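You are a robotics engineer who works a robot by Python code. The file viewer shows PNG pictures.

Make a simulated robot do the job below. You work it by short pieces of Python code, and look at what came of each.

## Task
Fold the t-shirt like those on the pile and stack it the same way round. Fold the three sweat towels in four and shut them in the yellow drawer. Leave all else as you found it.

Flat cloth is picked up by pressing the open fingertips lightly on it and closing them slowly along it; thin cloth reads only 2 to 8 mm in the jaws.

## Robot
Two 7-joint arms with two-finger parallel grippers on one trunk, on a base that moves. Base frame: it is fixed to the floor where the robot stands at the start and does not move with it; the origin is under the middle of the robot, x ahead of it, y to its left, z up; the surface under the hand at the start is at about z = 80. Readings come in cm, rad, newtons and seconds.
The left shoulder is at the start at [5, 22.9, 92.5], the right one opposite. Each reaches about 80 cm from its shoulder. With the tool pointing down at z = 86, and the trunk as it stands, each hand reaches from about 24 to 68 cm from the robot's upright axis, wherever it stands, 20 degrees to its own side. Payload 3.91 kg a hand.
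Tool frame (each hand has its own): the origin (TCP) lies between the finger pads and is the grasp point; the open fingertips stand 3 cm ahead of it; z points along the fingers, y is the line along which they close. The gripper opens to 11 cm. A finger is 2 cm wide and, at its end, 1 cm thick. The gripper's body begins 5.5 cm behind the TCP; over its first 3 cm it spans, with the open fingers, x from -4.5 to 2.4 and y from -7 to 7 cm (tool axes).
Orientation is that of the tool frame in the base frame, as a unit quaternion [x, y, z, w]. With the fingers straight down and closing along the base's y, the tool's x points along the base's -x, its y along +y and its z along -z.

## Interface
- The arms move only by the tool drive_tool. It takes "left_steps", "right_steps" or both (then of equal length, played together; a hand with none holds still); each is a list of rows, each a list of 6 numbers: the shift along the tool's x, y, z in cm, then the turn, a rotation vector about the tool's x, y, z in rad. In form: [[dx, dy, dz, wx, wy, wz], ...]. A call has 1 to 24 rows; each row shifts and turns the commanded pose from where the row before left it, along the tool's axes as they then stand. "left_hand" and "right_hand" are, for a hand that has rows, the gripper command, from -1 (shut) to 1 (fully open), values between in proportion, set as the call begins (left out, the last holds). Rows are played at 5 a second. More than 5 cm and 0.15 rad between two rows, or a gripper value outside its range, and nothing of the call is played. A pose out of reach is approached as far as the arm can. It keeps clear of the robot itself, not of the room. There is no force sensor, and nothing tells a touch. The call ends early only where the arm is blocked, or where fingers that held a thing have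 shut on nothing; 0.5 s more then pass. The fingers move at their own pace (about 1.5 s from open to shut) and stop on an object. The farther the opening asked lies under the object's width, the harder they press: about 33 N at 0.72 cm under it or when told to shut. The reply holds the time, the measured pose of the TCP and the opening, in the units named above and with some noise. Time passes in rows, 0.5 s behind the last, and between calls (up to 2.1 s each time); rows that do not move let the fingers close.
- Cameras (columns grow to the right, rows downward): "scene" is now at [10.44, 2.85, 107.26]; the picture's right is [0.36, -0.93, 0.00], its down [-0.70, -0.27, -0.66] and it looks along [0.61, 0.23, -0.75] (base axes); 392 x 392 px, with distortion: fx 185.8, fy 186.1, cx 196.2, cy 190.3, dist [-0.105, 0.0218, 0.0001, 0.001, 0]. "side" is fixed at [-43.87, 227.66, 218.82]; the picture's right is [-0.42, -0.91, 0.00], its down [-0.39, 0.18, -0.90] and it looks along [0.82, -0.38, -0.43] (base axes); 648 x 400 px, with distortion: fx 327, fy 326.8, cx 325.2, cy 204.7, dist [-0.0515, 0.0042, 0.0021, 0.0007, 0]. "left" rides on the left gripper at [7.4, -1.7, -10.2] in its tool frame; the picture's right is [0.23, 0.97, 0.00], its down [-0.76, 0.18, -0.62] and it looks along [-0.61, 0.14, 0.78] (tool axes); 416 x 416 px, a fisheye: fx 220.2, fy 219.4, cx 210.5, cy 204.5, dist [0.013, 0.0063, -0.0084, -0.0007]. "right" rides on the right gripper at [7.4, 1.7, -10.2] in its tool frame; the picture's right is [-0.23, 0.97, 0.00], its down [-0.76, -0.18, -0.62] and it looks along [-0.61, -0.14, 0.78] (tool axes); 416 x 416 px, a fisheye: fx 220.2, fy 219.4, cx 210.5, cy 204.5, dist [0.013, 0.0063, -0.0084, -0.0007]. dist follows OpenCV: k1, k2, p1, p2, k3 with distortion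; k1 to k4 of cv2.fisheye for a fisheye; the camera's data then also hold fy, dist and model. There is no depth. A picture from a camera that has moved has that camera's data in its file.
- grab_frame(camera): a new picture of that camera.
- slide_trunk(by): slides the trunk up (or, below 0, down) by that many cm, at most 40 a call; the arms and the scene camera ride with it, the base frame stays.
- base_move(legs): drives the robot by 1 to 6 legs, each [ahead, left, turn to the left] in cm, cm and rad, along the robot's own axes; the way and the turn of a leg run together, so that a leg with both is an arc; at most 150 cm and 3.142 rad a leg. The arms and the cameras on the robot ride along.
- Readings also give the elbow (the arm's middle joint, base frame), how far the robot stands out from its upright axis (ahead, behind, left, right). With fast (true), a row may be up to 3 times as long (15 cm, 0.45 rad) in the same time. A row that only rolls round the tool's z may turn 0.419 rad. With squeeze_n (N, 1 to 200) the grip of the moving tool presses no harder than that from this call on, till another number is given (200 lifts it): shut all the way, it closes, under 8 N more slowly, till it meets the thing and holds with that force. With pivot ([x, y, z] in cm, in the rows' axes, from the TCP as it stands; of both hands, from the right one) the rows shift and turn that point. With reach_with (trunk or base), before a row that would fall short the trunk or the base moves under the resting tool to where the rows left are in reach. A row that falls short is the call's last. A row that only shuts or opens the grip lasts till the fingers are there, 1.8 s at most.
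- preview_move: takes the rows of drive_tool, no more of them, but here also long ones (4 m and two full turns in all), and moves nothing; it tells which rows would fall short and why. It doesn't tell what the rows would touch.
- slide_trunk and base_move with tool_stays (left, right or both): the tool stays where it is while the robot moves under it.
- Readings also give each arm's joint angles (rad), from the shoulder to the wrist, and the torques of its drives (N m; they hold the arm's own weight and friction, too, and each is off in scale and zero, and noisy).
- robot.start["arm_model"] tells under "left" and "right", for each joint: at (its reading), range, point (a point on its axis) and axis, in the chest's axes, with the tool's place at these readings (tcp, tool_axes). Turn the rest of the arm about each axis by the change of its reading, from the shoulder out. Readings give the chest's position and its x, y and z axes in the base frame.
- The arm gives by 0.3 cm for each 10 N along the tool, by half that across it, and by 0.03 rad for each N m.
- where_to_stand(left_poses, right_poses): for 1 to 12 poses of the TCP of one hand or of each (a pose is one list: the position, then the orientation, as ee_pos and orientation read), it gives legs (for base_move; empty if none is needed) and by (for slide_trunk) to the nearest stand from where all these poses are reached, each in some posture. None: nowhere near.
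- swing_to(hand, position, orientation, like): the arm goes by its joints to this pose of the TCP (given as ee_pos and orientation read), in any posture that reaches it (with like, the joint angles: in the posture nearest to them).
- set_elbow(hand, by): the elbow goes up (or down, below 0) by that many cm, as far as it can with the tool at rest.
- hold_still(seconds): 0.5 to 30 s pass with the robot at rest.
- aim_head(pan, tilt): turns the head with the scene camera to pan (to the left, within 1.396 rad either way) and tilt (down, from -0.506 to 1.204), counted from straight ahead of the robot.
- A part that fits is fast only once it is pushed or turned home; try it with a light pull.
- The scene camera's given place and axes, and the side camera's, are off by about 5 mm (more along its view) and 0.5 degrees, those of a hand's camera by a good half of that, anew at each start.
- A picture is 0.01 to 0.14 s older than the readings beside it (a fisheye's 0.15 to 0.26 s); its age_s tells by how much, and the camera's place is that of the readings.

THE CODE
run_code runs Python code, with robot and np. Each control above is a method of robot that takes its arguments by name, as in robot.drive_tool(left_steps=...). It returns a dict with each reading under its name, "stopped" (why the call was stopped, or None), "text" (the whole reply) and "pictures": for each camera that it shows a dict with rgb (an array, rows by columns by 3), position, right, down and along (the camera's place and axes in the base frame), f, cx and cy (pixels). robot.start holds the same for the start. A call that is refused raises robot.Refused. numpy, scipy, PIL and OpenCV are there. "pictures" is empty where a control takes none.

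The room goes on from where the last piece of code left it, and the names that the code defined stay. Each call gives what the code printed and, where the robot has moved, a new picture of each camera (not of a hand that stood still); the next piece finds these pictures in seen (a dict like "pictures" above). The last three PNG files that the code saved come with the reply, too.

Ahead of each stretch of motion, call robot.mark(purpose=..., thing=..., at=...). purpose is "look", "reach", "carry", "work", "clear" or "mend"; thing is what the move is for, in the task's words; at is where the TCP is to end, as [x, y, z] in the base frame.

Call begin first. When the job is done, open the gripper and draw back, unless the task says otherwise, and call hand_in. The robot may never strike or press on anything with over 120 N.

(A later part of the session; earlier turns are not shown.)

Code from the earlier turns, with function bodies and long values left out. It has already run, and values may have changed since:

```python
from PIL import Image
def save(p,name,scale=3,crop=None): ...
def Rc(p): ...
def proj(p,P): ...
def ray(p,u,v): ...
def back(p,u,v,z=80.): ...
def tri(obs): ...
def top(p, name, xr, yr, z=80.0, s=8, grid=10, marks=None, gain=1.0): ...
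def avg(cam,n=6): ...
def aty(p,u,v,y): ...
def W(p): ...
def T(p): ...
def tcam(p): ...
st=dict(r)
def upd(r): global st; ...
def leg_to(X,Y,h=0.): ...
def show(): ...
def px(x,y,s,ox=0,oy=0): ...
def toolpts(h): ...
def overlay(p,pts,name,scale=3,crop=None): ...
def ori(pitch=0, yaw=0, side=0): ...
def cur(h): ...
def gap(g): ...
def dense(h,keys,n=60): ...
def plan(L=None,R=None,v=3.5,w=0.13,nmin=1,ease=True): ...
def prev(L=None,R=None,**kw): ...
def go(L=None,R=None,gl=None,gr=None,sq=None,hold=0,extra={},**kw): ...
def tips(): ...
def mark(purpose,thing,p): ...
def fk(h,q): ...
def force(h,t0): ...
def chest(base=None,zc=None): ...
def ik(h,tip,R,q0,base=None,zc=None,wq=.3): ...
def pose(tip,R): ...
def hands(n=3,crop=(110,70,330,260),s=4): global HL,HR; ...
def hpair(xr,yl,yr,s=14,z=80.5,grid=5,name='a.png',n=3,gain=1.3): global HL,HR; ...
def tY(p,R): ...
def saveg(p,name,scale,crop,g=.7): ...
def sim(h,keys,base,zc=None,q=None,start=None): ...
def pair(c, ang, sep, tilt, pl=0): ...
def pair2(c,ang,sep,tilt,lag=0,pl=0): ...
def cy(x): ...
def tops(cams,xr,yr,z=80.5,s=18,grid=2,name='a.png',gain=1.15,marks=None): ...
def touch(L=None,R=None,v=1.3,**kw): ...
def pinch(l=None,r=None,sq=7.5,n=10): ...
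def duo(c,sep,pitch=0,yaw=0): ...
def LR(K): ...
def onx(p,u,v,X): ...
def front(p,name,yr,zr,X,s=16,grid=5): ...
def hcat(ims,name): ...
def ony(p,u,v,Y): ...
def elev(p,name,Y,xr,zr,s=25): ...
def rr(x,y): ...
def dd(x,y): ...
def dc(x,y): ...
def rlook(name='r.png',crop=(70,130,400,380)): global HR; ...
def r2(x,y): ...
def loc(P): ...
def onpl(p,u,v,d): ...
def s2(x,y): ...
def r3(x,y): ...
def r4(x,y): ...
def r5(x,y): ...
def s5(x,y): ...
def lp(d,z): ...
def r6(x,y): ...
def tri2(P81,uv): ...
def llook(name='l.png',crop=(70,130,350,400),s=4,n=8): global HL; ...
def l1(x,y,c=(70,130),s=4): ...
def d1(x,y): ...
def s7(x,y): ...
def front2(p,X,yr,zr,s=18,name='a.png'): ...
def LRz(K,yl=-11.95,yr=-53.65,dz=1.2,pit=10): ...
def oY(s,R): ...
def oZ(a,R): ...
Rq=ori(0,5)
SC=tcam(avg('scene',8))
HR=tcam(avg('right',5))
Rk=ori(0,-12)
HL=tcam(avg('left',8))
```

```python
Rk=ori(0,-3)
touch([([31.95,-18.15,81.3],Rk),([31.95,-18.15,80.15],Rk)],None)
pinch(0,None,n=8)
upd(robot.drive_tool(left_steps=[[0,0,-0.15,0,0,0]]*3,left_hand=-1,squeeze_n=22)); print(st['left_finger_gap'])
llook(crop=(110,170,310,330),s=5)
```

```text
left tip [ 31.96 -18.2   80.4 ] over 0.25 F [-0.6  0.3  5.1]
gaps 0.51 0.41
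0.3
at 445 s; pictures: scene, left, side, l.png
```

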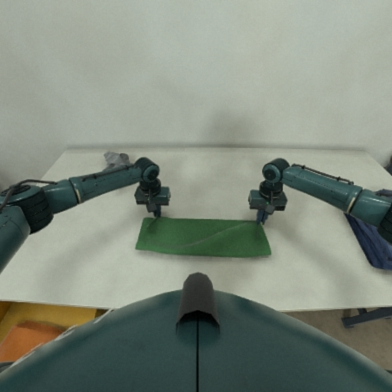

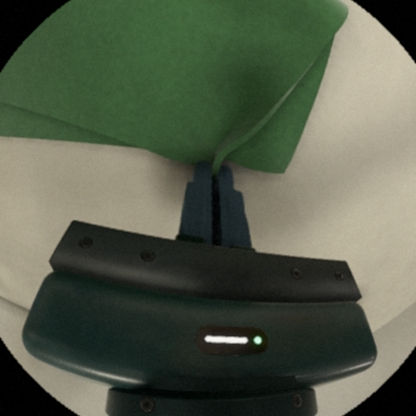

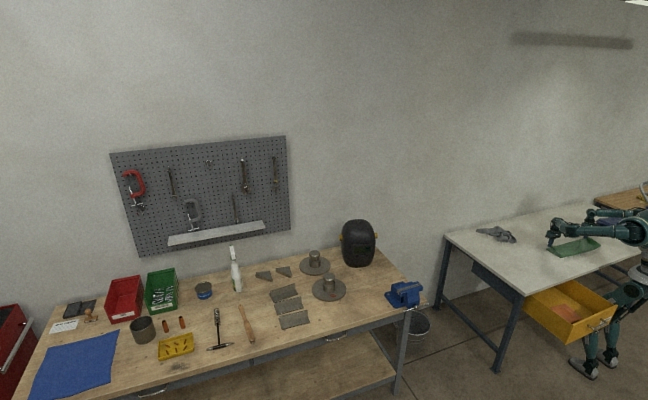

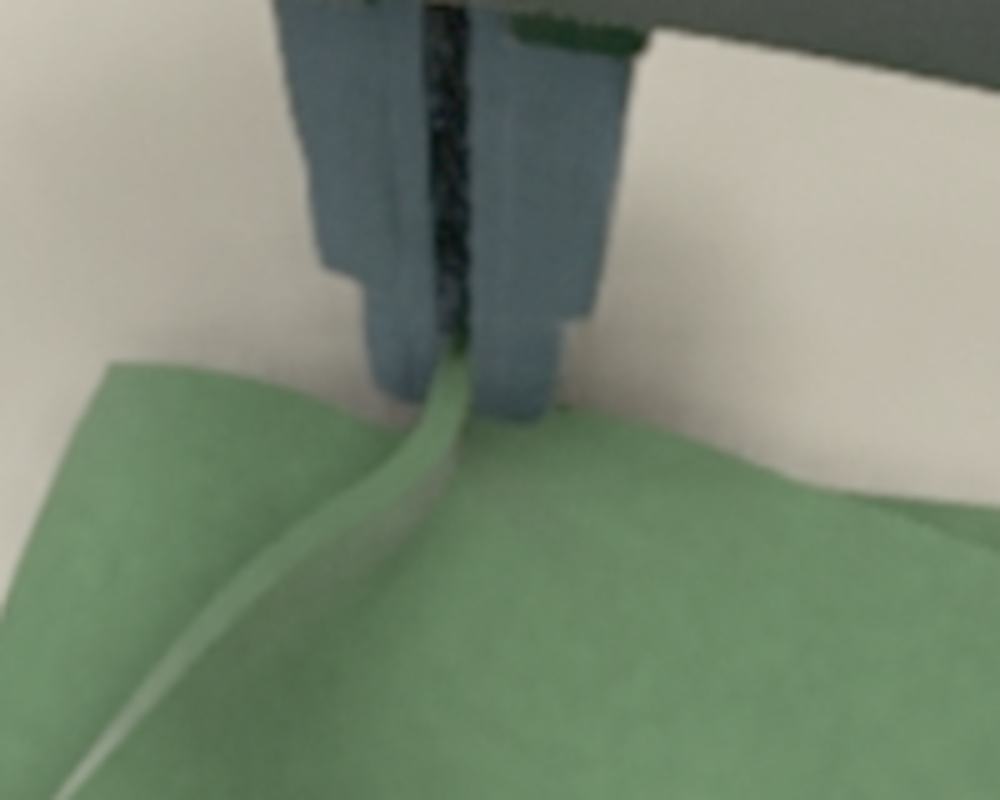

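```python
t0={h:st[h+'_joint torques'] for h in ('left','right')}
L=[([30,-17,85],ori(0,-3)),([25.5,-15.4,90],ori(5,-3)),([21,-14.9,91.8],ori(12,-3.5))]
R=[([26.3,-54.6,85.5],ori(0,-4)),([22.5,-54.1,89.5],ori(5,-4)),([18.3,-53.9,91],ori(12,-3.5))]
mark('mend','green sweat towel',[20.4,-14.9,94.7])
go(L,R,v=2); tips()
SC=tcam(avg('scene',8)); saveg(SC,'s.png',6,(90,165,310,285),.55); hands(3,(40,0,376,260),2.3)
```

```text
left tip [ 20.88 -14.93  91.71] z [ 0.21 -0.01 -0.98] y [0.06 1.   0.  ] gap 0.3 tq [11.11, 1.23, 5.36, 1.11, -0.07, -0.08, -0.08]
right tip [ 18.34 -53.9   91.  ] z [ 0.2  -0.01 -0.98] y [0.07 1.   0.  ] gap 0.41 tq [9.08, 2.43, 5.17, 1.45, -0.17, -0.16, -0.05]
at 448 s; pictures: scene, right, left, side, s.png, hands.png
```

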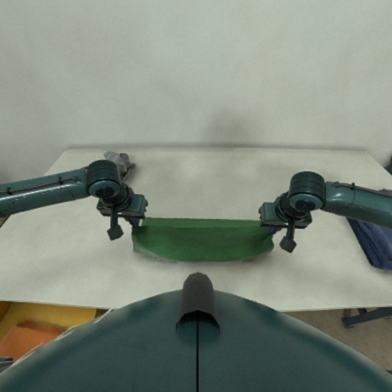

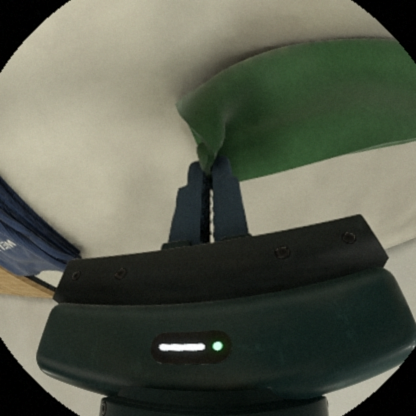

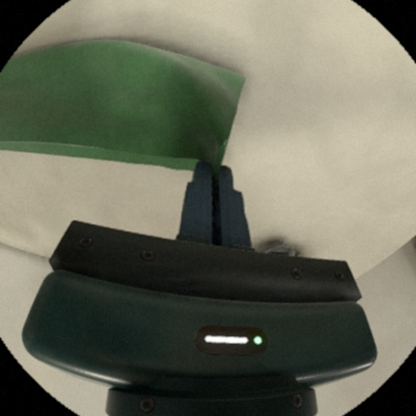

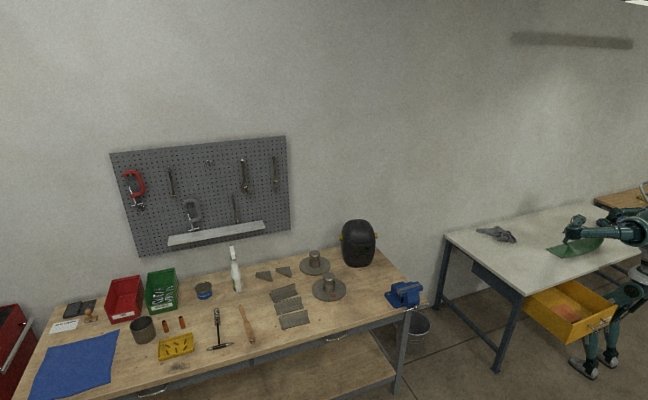

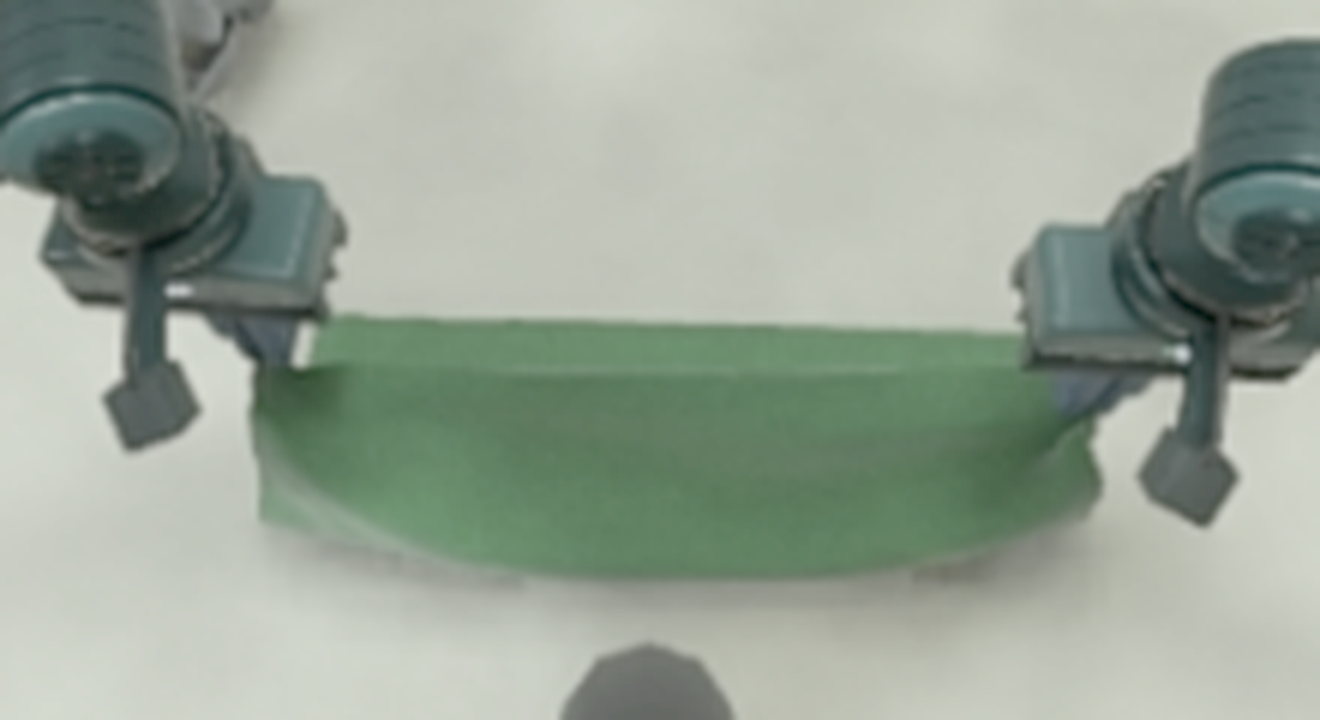

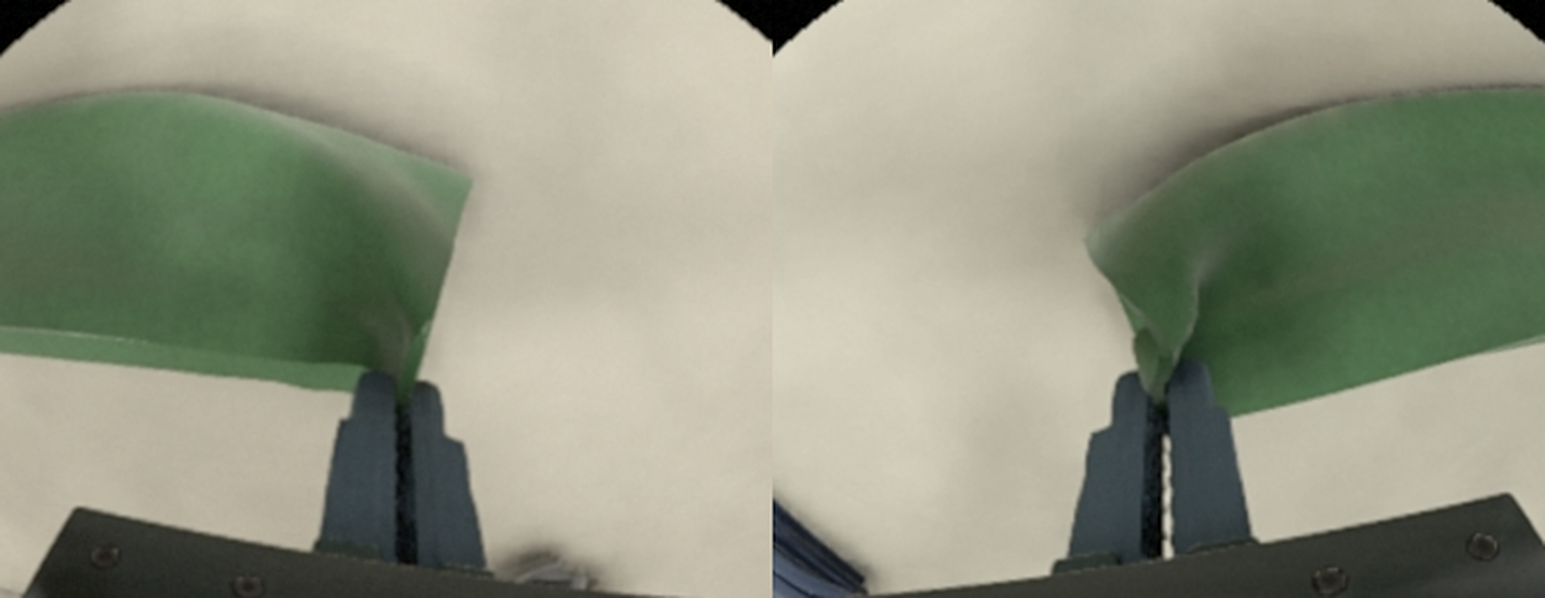

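```python
L=[([24.5,-14.5,89.3],ori(5,-3.5)),([28.3,-14.6,85.6],ori(-3,-4)),([30.4,-14.7,82.2],ori(-8,-4))]
R=[([21.8,-54.2,88.8],ori(5,-3.5)),([25.3,-54.4,85.4],ori(-3,-4)),([27.4,-54.5,82.1],ori(-8,-4))]
mark('work','green sweat towel',[30.8,-14.7,85.2])
go(L,R,v=2); tips()
SC=tcam(avg('scene',8)); tops([SC],(8,40),(-64,-6),z=80.8,s=20,grid=2,gain=1.3); hands(3,(40,0,376,260),2.3)
```

```text
left tip [ 30.4  -14.72  82.23] z [-0.14  0.01 -0.99] y [0.07 1.   0.  ] gap 0.3 tq [14.87, 2.22, 4.61, 1.01, -0.06, -0.26, 0.0]
right tip [ 27.52 -54.66  81.98] z [-0.14  0.01 -0.99] y [0.07 1.   0.  ] gap 0.41 tq [12.88, 2.36, 5.52, 1.05, -0.06, -0.23, -0.03]
at 451 s; pictures: scene, right, left, side, a.png, hands.png
```

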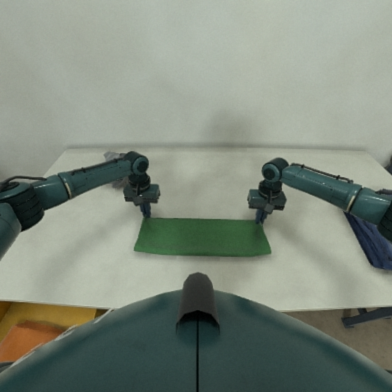

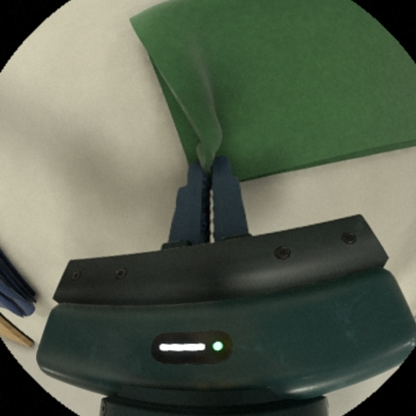

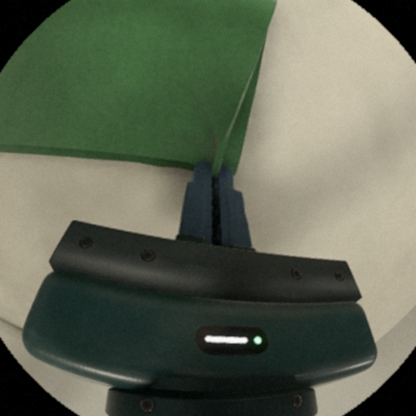

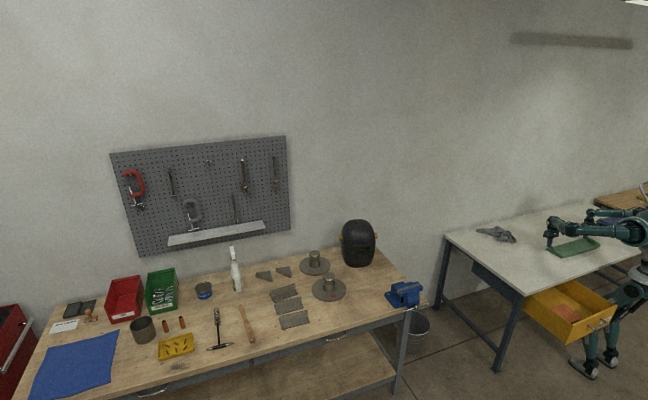

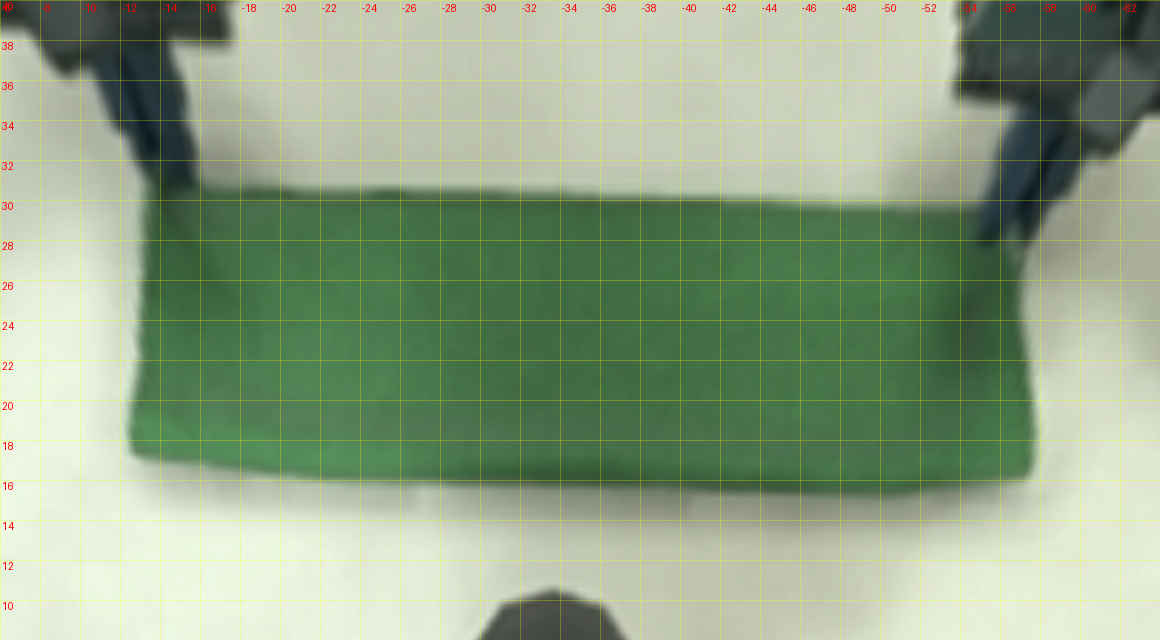

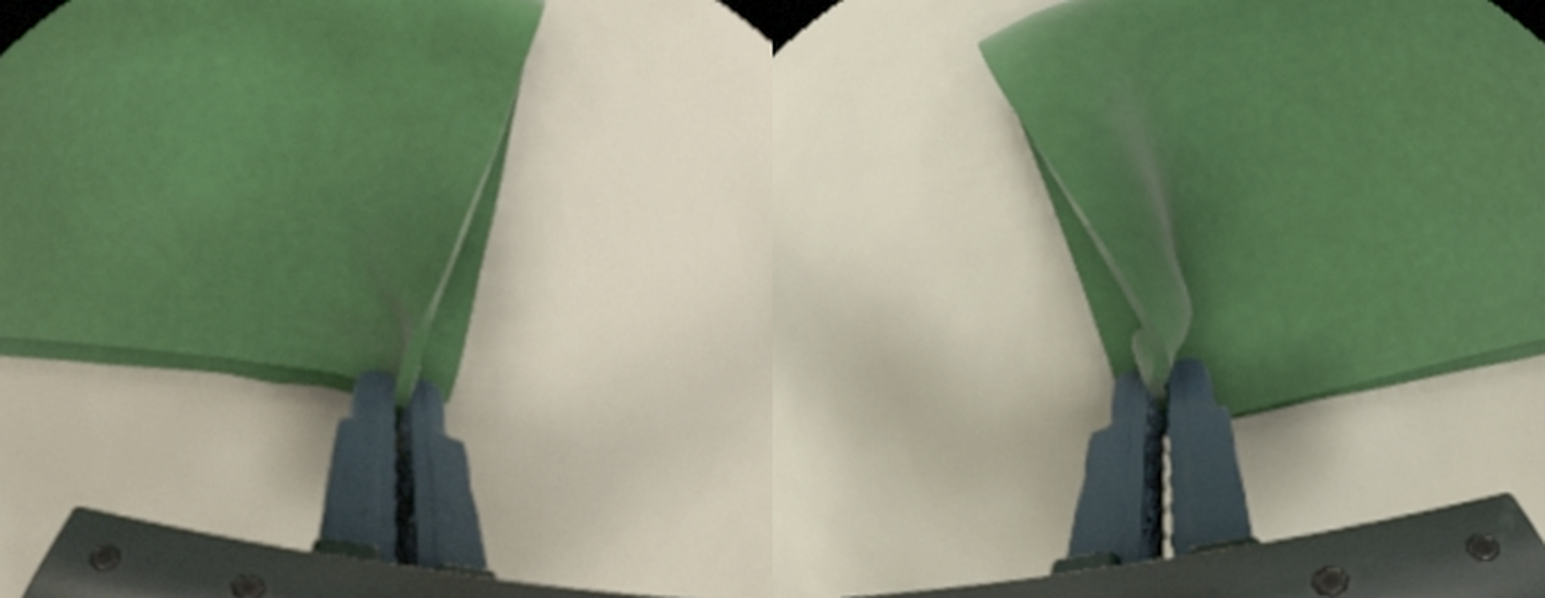

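```python
mark('clear','green sweat towel',[31,-13.5,85])
go([([31.1,-14.7,81.8],None)],[([27.5,-54.7,82.3],None)],nmin=1,ease=False)
go([([31.1,-13.5,82.0],None)],[([27.5,-56.0,82.6],None)],gl=4,gr=4.5,nmin=4,ease=False)
L=[([30.8,-14,87],ori(-4,-4)),([27,-24,91],ori(0,-3)),([23,-33.5,90],ori(0,-2))]
R=[([27,-57.5,88],ori(-4,-4)),([23,-62,95],ori(0,0)),([19,-66,99],ori(0,0))]
mark('reach','green sweat towel',[23,-33.5,93])
go(L,R,gl=7,v=3.5); tips()
SC=tcam(avg('scene',8)); HL=tcam(avg('left',5)); HR=tcam(avg('right',5))
tops([SC,HL],(8,40),(-62,-8),z=80.8,s=15,grid=2,gain=1.3); saveg(HR,'r.png',6,(265,65,385,185),.55)
```

```text
left tip [ 22.85 -33.48  90.11] z [-0. -0. -1.] y [ 0.04  1.   -0.  ] gap 6.99 tq [13.27, -0.4, 5.58, 1.29, 0.01, 0.09, 0.01]
right tip [ 18.98 -65.94  99.07] z [ 0.  0. -1.] y [0. 1. 0.] gap 4.46 tq [8.97, 1.69, 5.47, -0.44, 0.1, -0.11, 0.0]
at 456 s; pictures: scene, right, left, side, a.png, r.png
```

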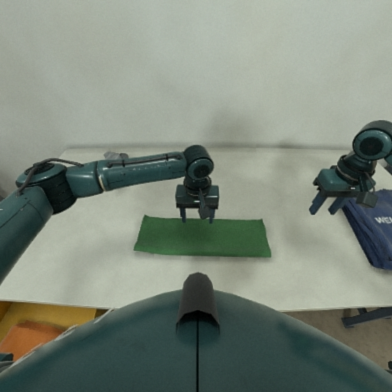

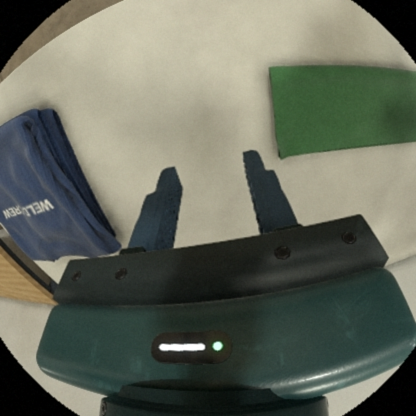

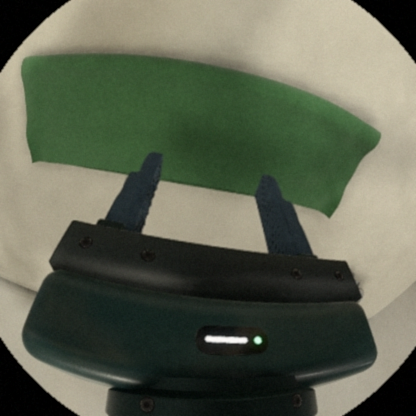

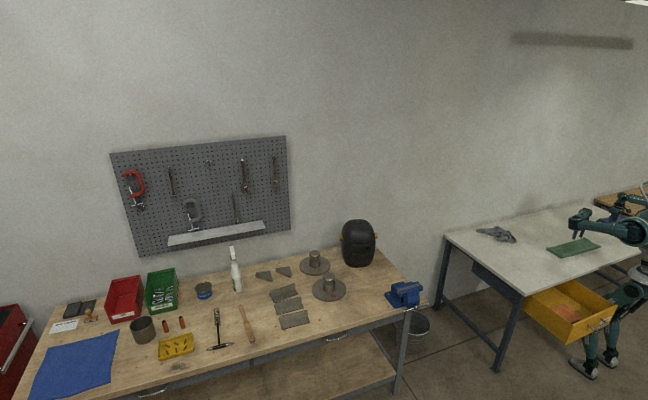

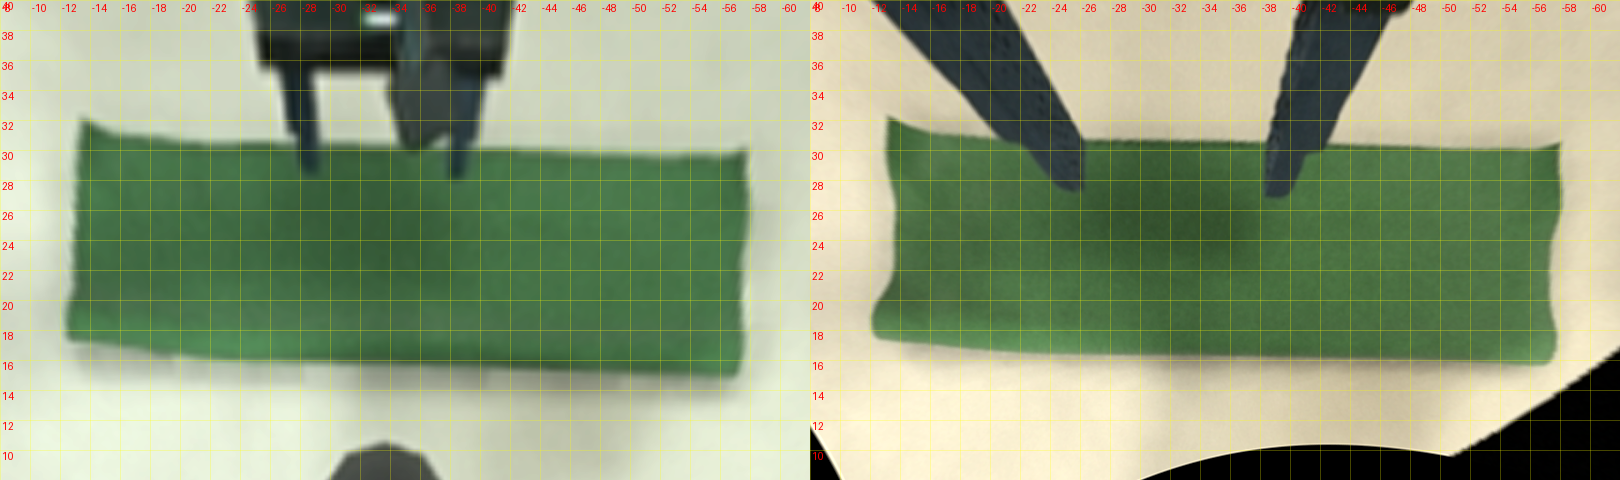

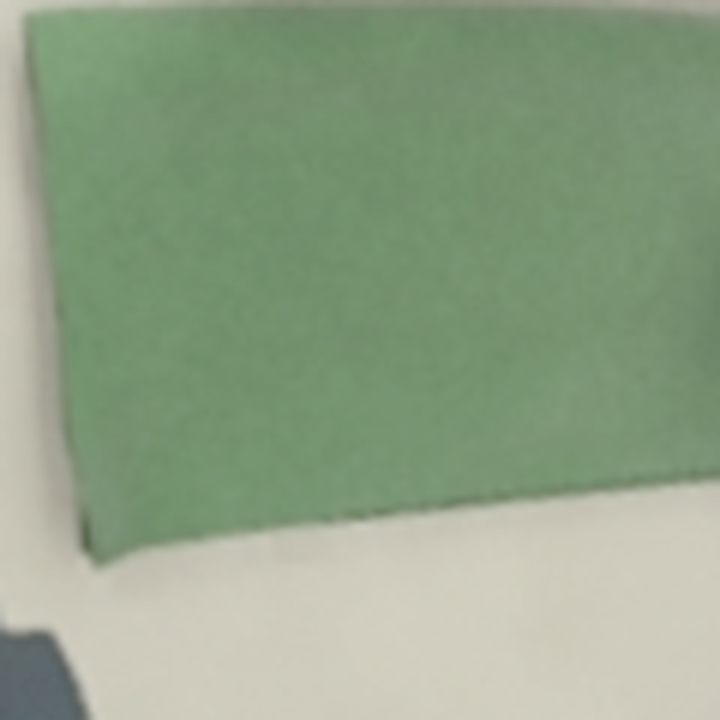

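```python
Rk=ori(0,-2)
mark('reach','green sweat towel',[23.1,-35.2,83.35])
go([([23.1,-35.2,83],Rk)],None,v=3)
touch([([23.1,-35.2,80.35],Rk)],None)
pinch(0,None,n=12)
upd(robot.drive_tool(left_steps=[[0]*6]*3,left_hand=-1,squeeze_n=25)); print(st['left_finger_gap'])
HL=tcam(avg('left',3)); saveg(HL,'l.png',2.5,(0,0,416,300),.55)
if st['left_finger_gap']>0.7:
    mark('work','green sweat towel',[23.1,-35.2,107.5])
    go([([23.1,-35.2,104.5],Rk)],None,v=2.6); tips()
    SC=tcam(avg('scene',8)); u=proj(SC,np.array([23,-35,93])); saveg(SC,'s.png',9,(int(u[0]-45),int(u[1]-50),int(u[0]+45),int(u[1]+50)),.6)
    HR=tcam(avg('right',6)); SD=tcam(avg('side',12))
    a=elev(HR,None,-36,(10,38),(78,110)); b=elev(SD,None,-34,(10,38),(78,110))
    I=Image.new('RGB',(a.width*2,a.height)); I.paste(a,(0,0)); I.paste(b,(a.width,0)); I.save('a.png')
```

```text
left tip [ 23.23 -35.21  80.56] over 0.21 F [1.2 0.7 4.8]
gaps 1.17 4.46
0.85
left tip [ 23.07 -35.15 104.25] z [-0.01  0.   -1.  ] y [0.04 1.   0.  ] gap 0.83 tq [14.5, -0.48, 5.86, 0.14, 0.09, 0.0, -0.04]
right tip [ 19.02 -65.92  99.04] z [ 0.  0. -1.] y [0. 1. 0.] gap 4.46 tq [8.98, 2.94, 5.94, 0.2, 0.05, -0.04, -0.03]
at 471 s; pictures: scene, left, side, l.png, s.png, a.png
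```

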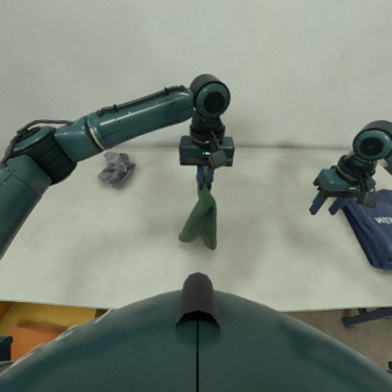

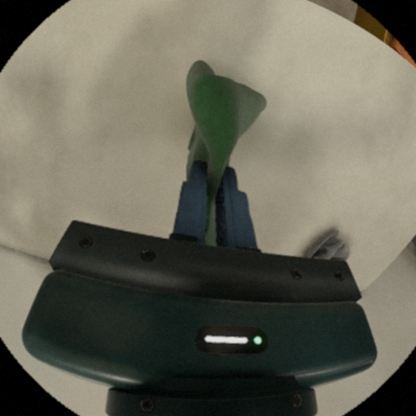

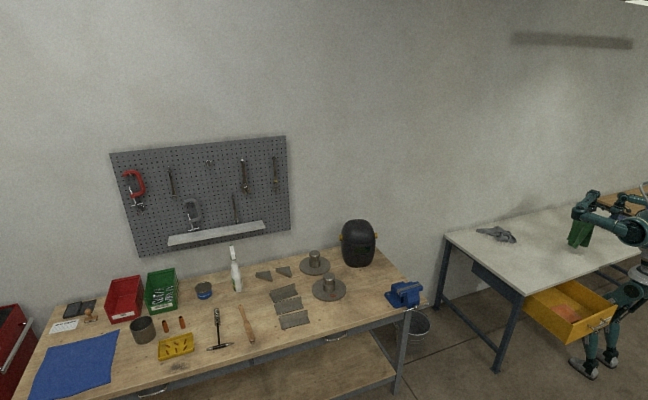

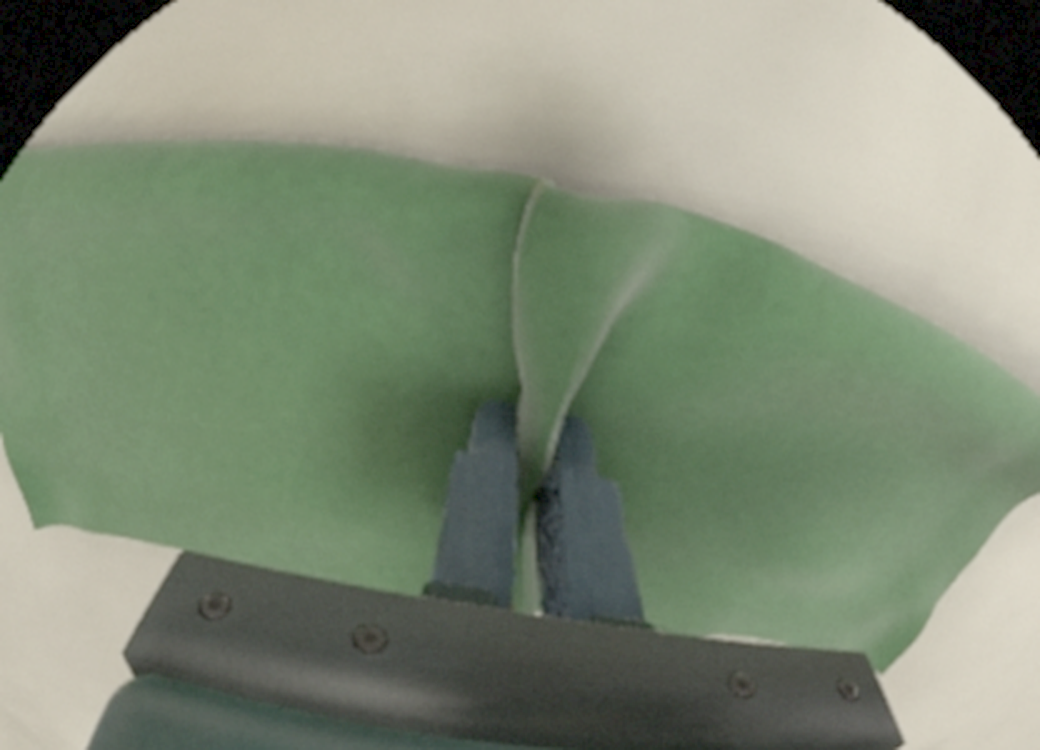

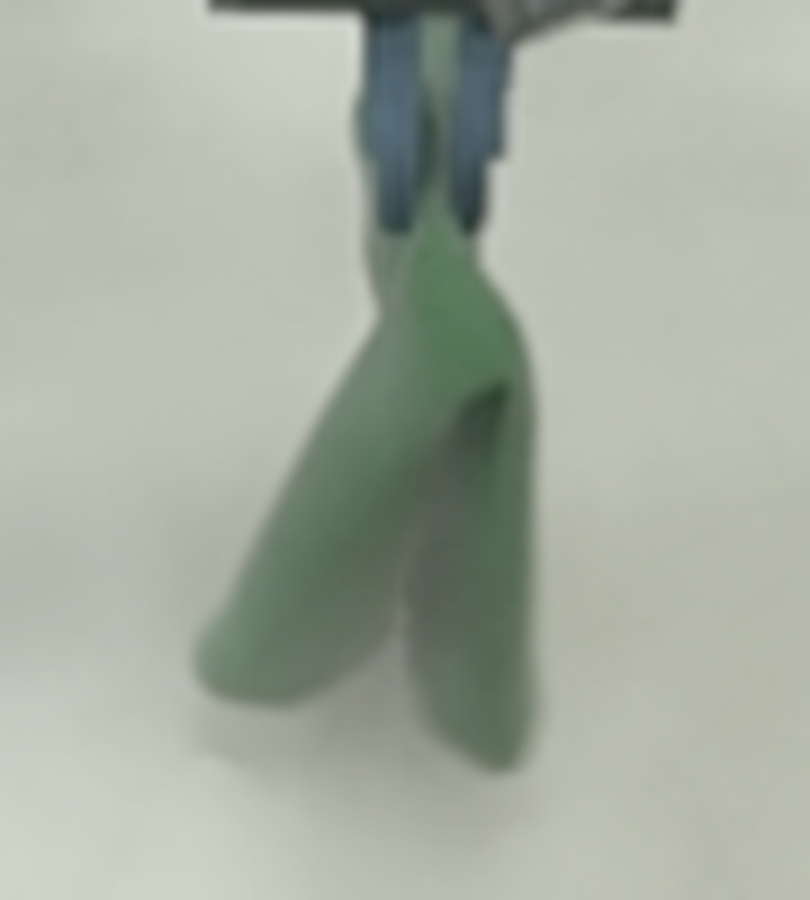

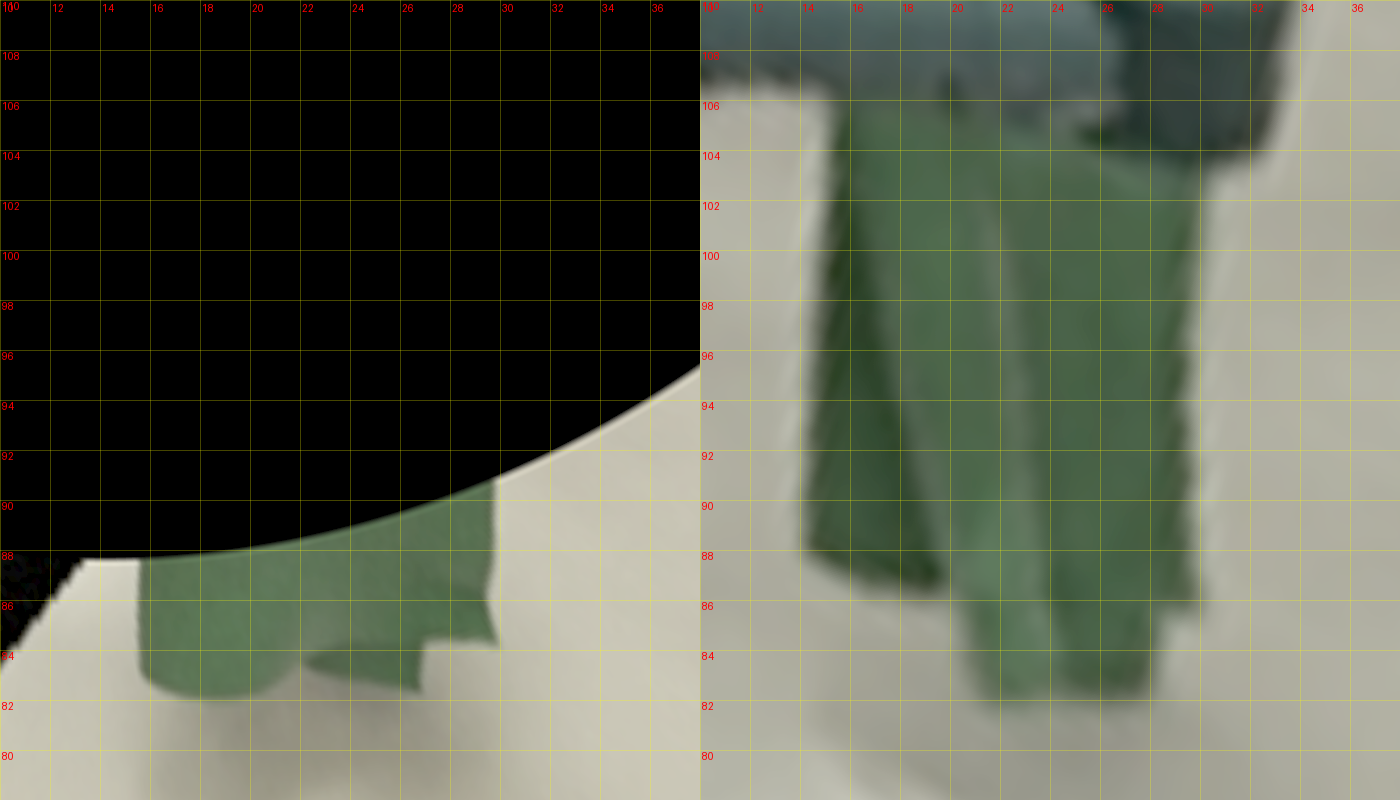

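```python
L=[([20,-18,106],ori(0,0,4)),([8,8,106],ori(0,0,15)),([-9.5,21,103],ori(0,0,25)),([-11.7,27,90.5],ori(0,0,33))]
r=prev(L,None,v=3.5)
if 'every row' in r['text']:
    mark('carry','green sweat towel',[-11.7,12,69.5])
    go(L,None,v=3.5,hold=2); tips()
    SD=tcam(avg('side',10)); saveg(SD,'d.png',8,(510,230,630,350),.6)
    HL=tcam(avg('left',6)); saveg(HL,'l.png',2.6,(0,0,416,330),.55)
```

```text
25 rows; every row is in reach
left tip [-11.62  26.94  90.54] z [ 0.    0.54 -0.84] y [0.   0.84 0.54] gap 0.81 tq [-3.86, 2.51, 4.7, 1.25, -0.52, -0.2, -0.05]
right tip [ 19.01 -65.93  99.03] z [ 0.  0. -1.] y [0. 1. 0.] gap 4.46 tq [9.49, 2.43, 5.38, 0.42, 0.02, 0.0, 0.0]
at 479 s; pictures: scene, left, side, d.png, l.png
```

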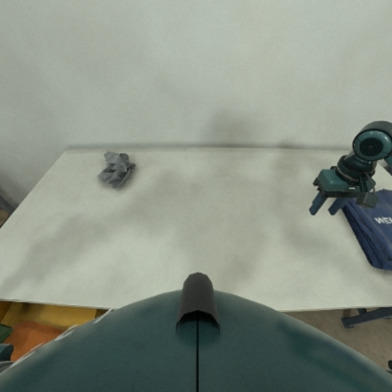

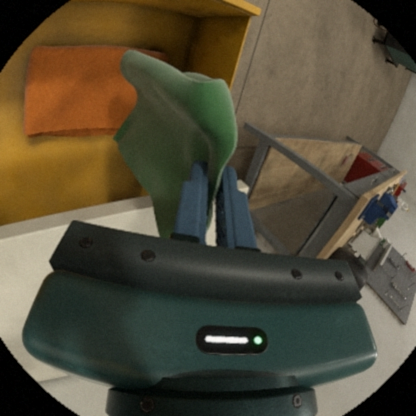

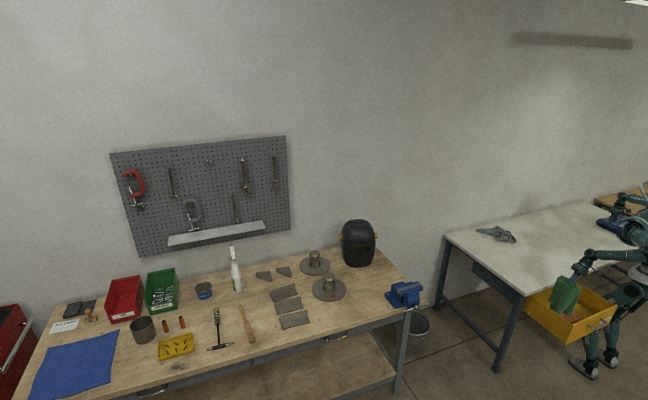

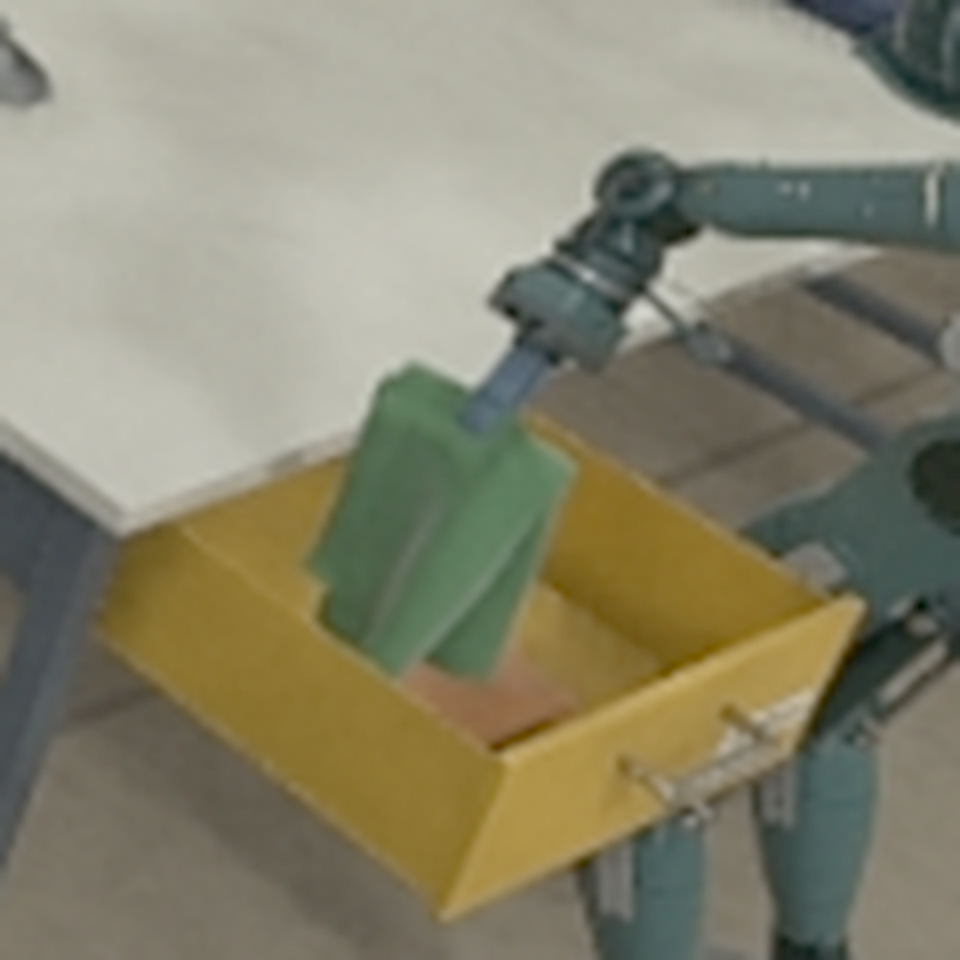

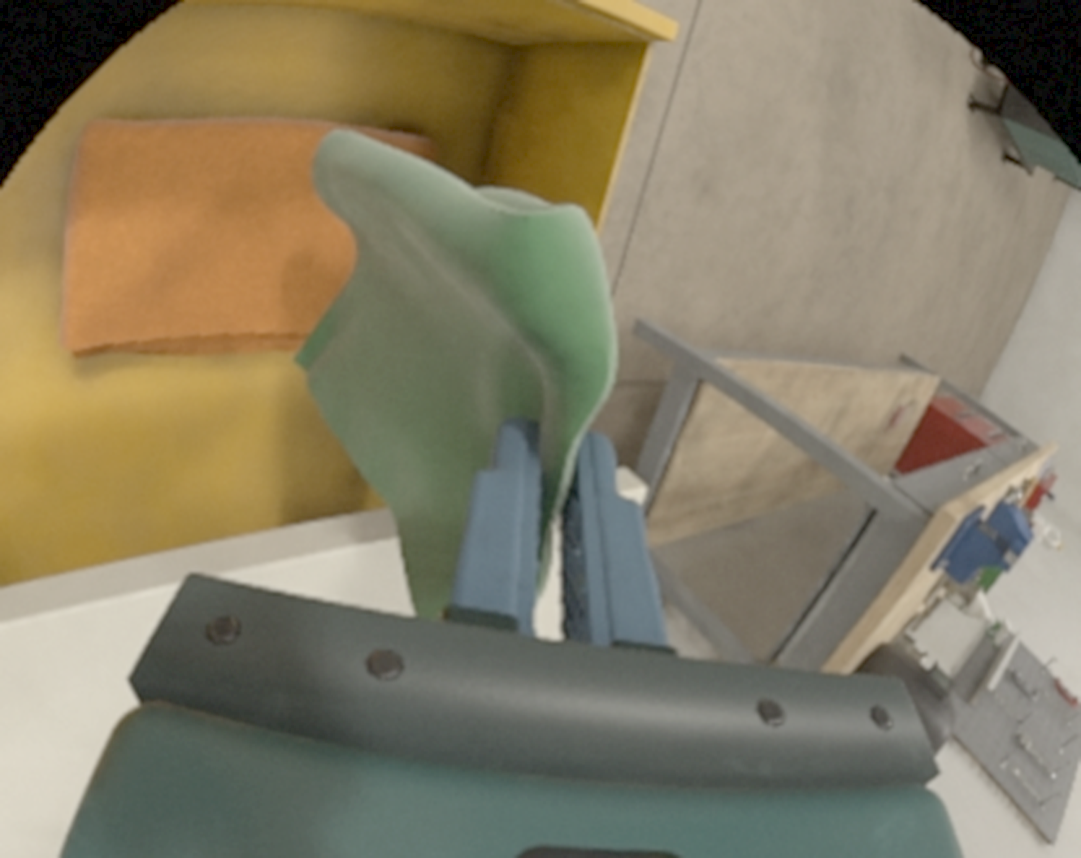

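```python
print(tips())
S=avg('scene',2); save(S,'a.png',2)
```

```text
left tip [-11.62  26.94  90.54] z [ 0.    0.54 -0.84] y [0.   0.84 0.54] gap 0.81 tq [-3.86, 2.51, 4.7, 1.25, -0.52, -0.2, -0.05]
right tip [ 19.01 -65.93  99.03] z [ 0.  0. -1.] y [0. 1. 0.] gap 4.46 tq [9.49, 2.43, 5.38, 0.42, 0.02, 0.0, 0.0]
None
at 479 s; pictures: a.png
```

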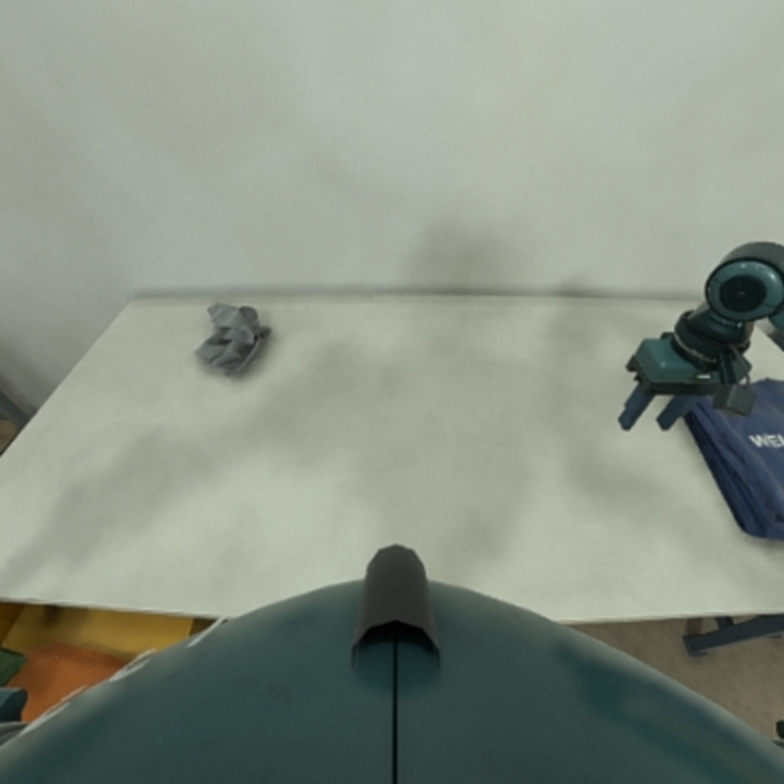

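```python
llook('l.png',crop=(40,100,380,416),s=3)
SD=tcam(avg('side',6))
print(proj(SD,np.array([[-11.6,27,90.5],[-11.6,27,65]])))
save(SD,'b.png',2)
```

```text
[[567.53750973 284.23498037]
 [554.60810356 315.42998733]]
at 479 s; pictures: l.png, b.png
```

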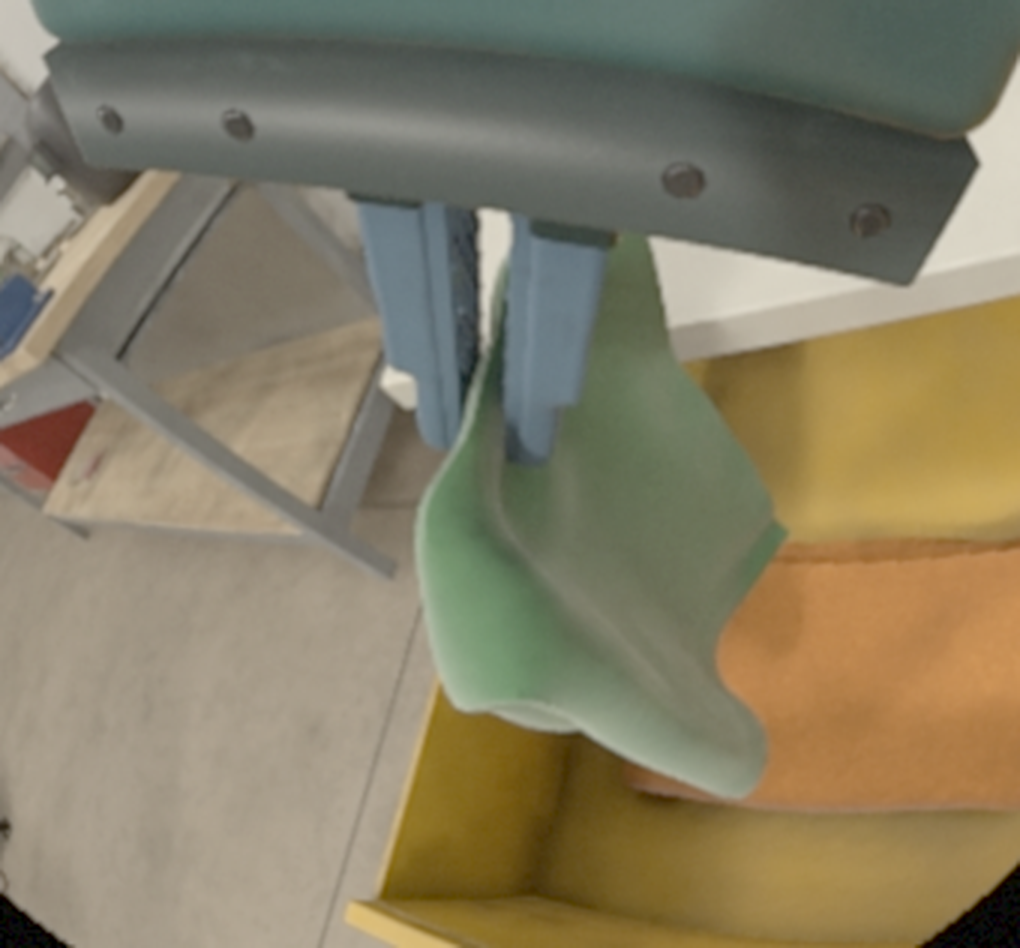

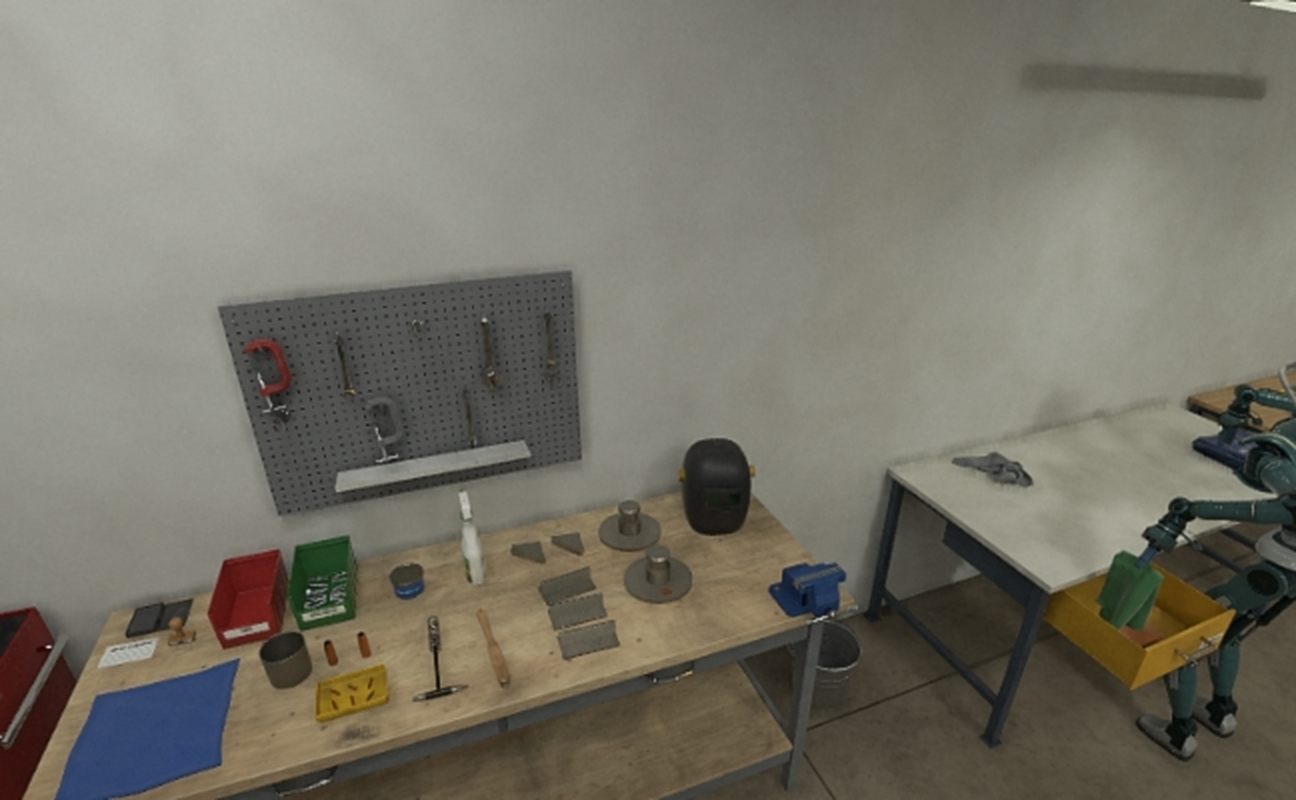

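```python
K=[([-11.7,30.3,87.5],ori(0,0,33)),([-11.7,29.6,84.2],ori(0,0,33)),([-11.7,26,80.4],ori(0,0,33)),([-11.7,19.3,74.2],ori(0,0,34)),([-11.7,14.3,68.6],ori(0,0,35)),([-11.7,13.4,67.4],ori(0,0,35))]
r=prev(K,None,v=2.2)
if 'every row' in r['text']:
    mark('carry','green sweat towel',K[-1][0])
    go(K,None,v=2.2)
    tips()
    llook('l.png',crop=(40,100,380,416),s=3)
```

```text
16 rows; every row is in reach
left tip [-11.61  13.47  67.32] z [ 0.    0.57 -0.82] y [-0.01  0.82  0.57] gap 0.78 tq [3.11, 7.67, -0.68, 2.83, 0.03, -0.5, -0.02]
right tip [ 19.01 -65.92  99.02] z [ 0.  0. -1.] y [0. 1. 0.] gap 4.46 tq [9.48, 2.17, 6.08, 0.0, 0.14, -0.06, -0.02]
at 483 s; pictures: scene, left, side, l.png
```

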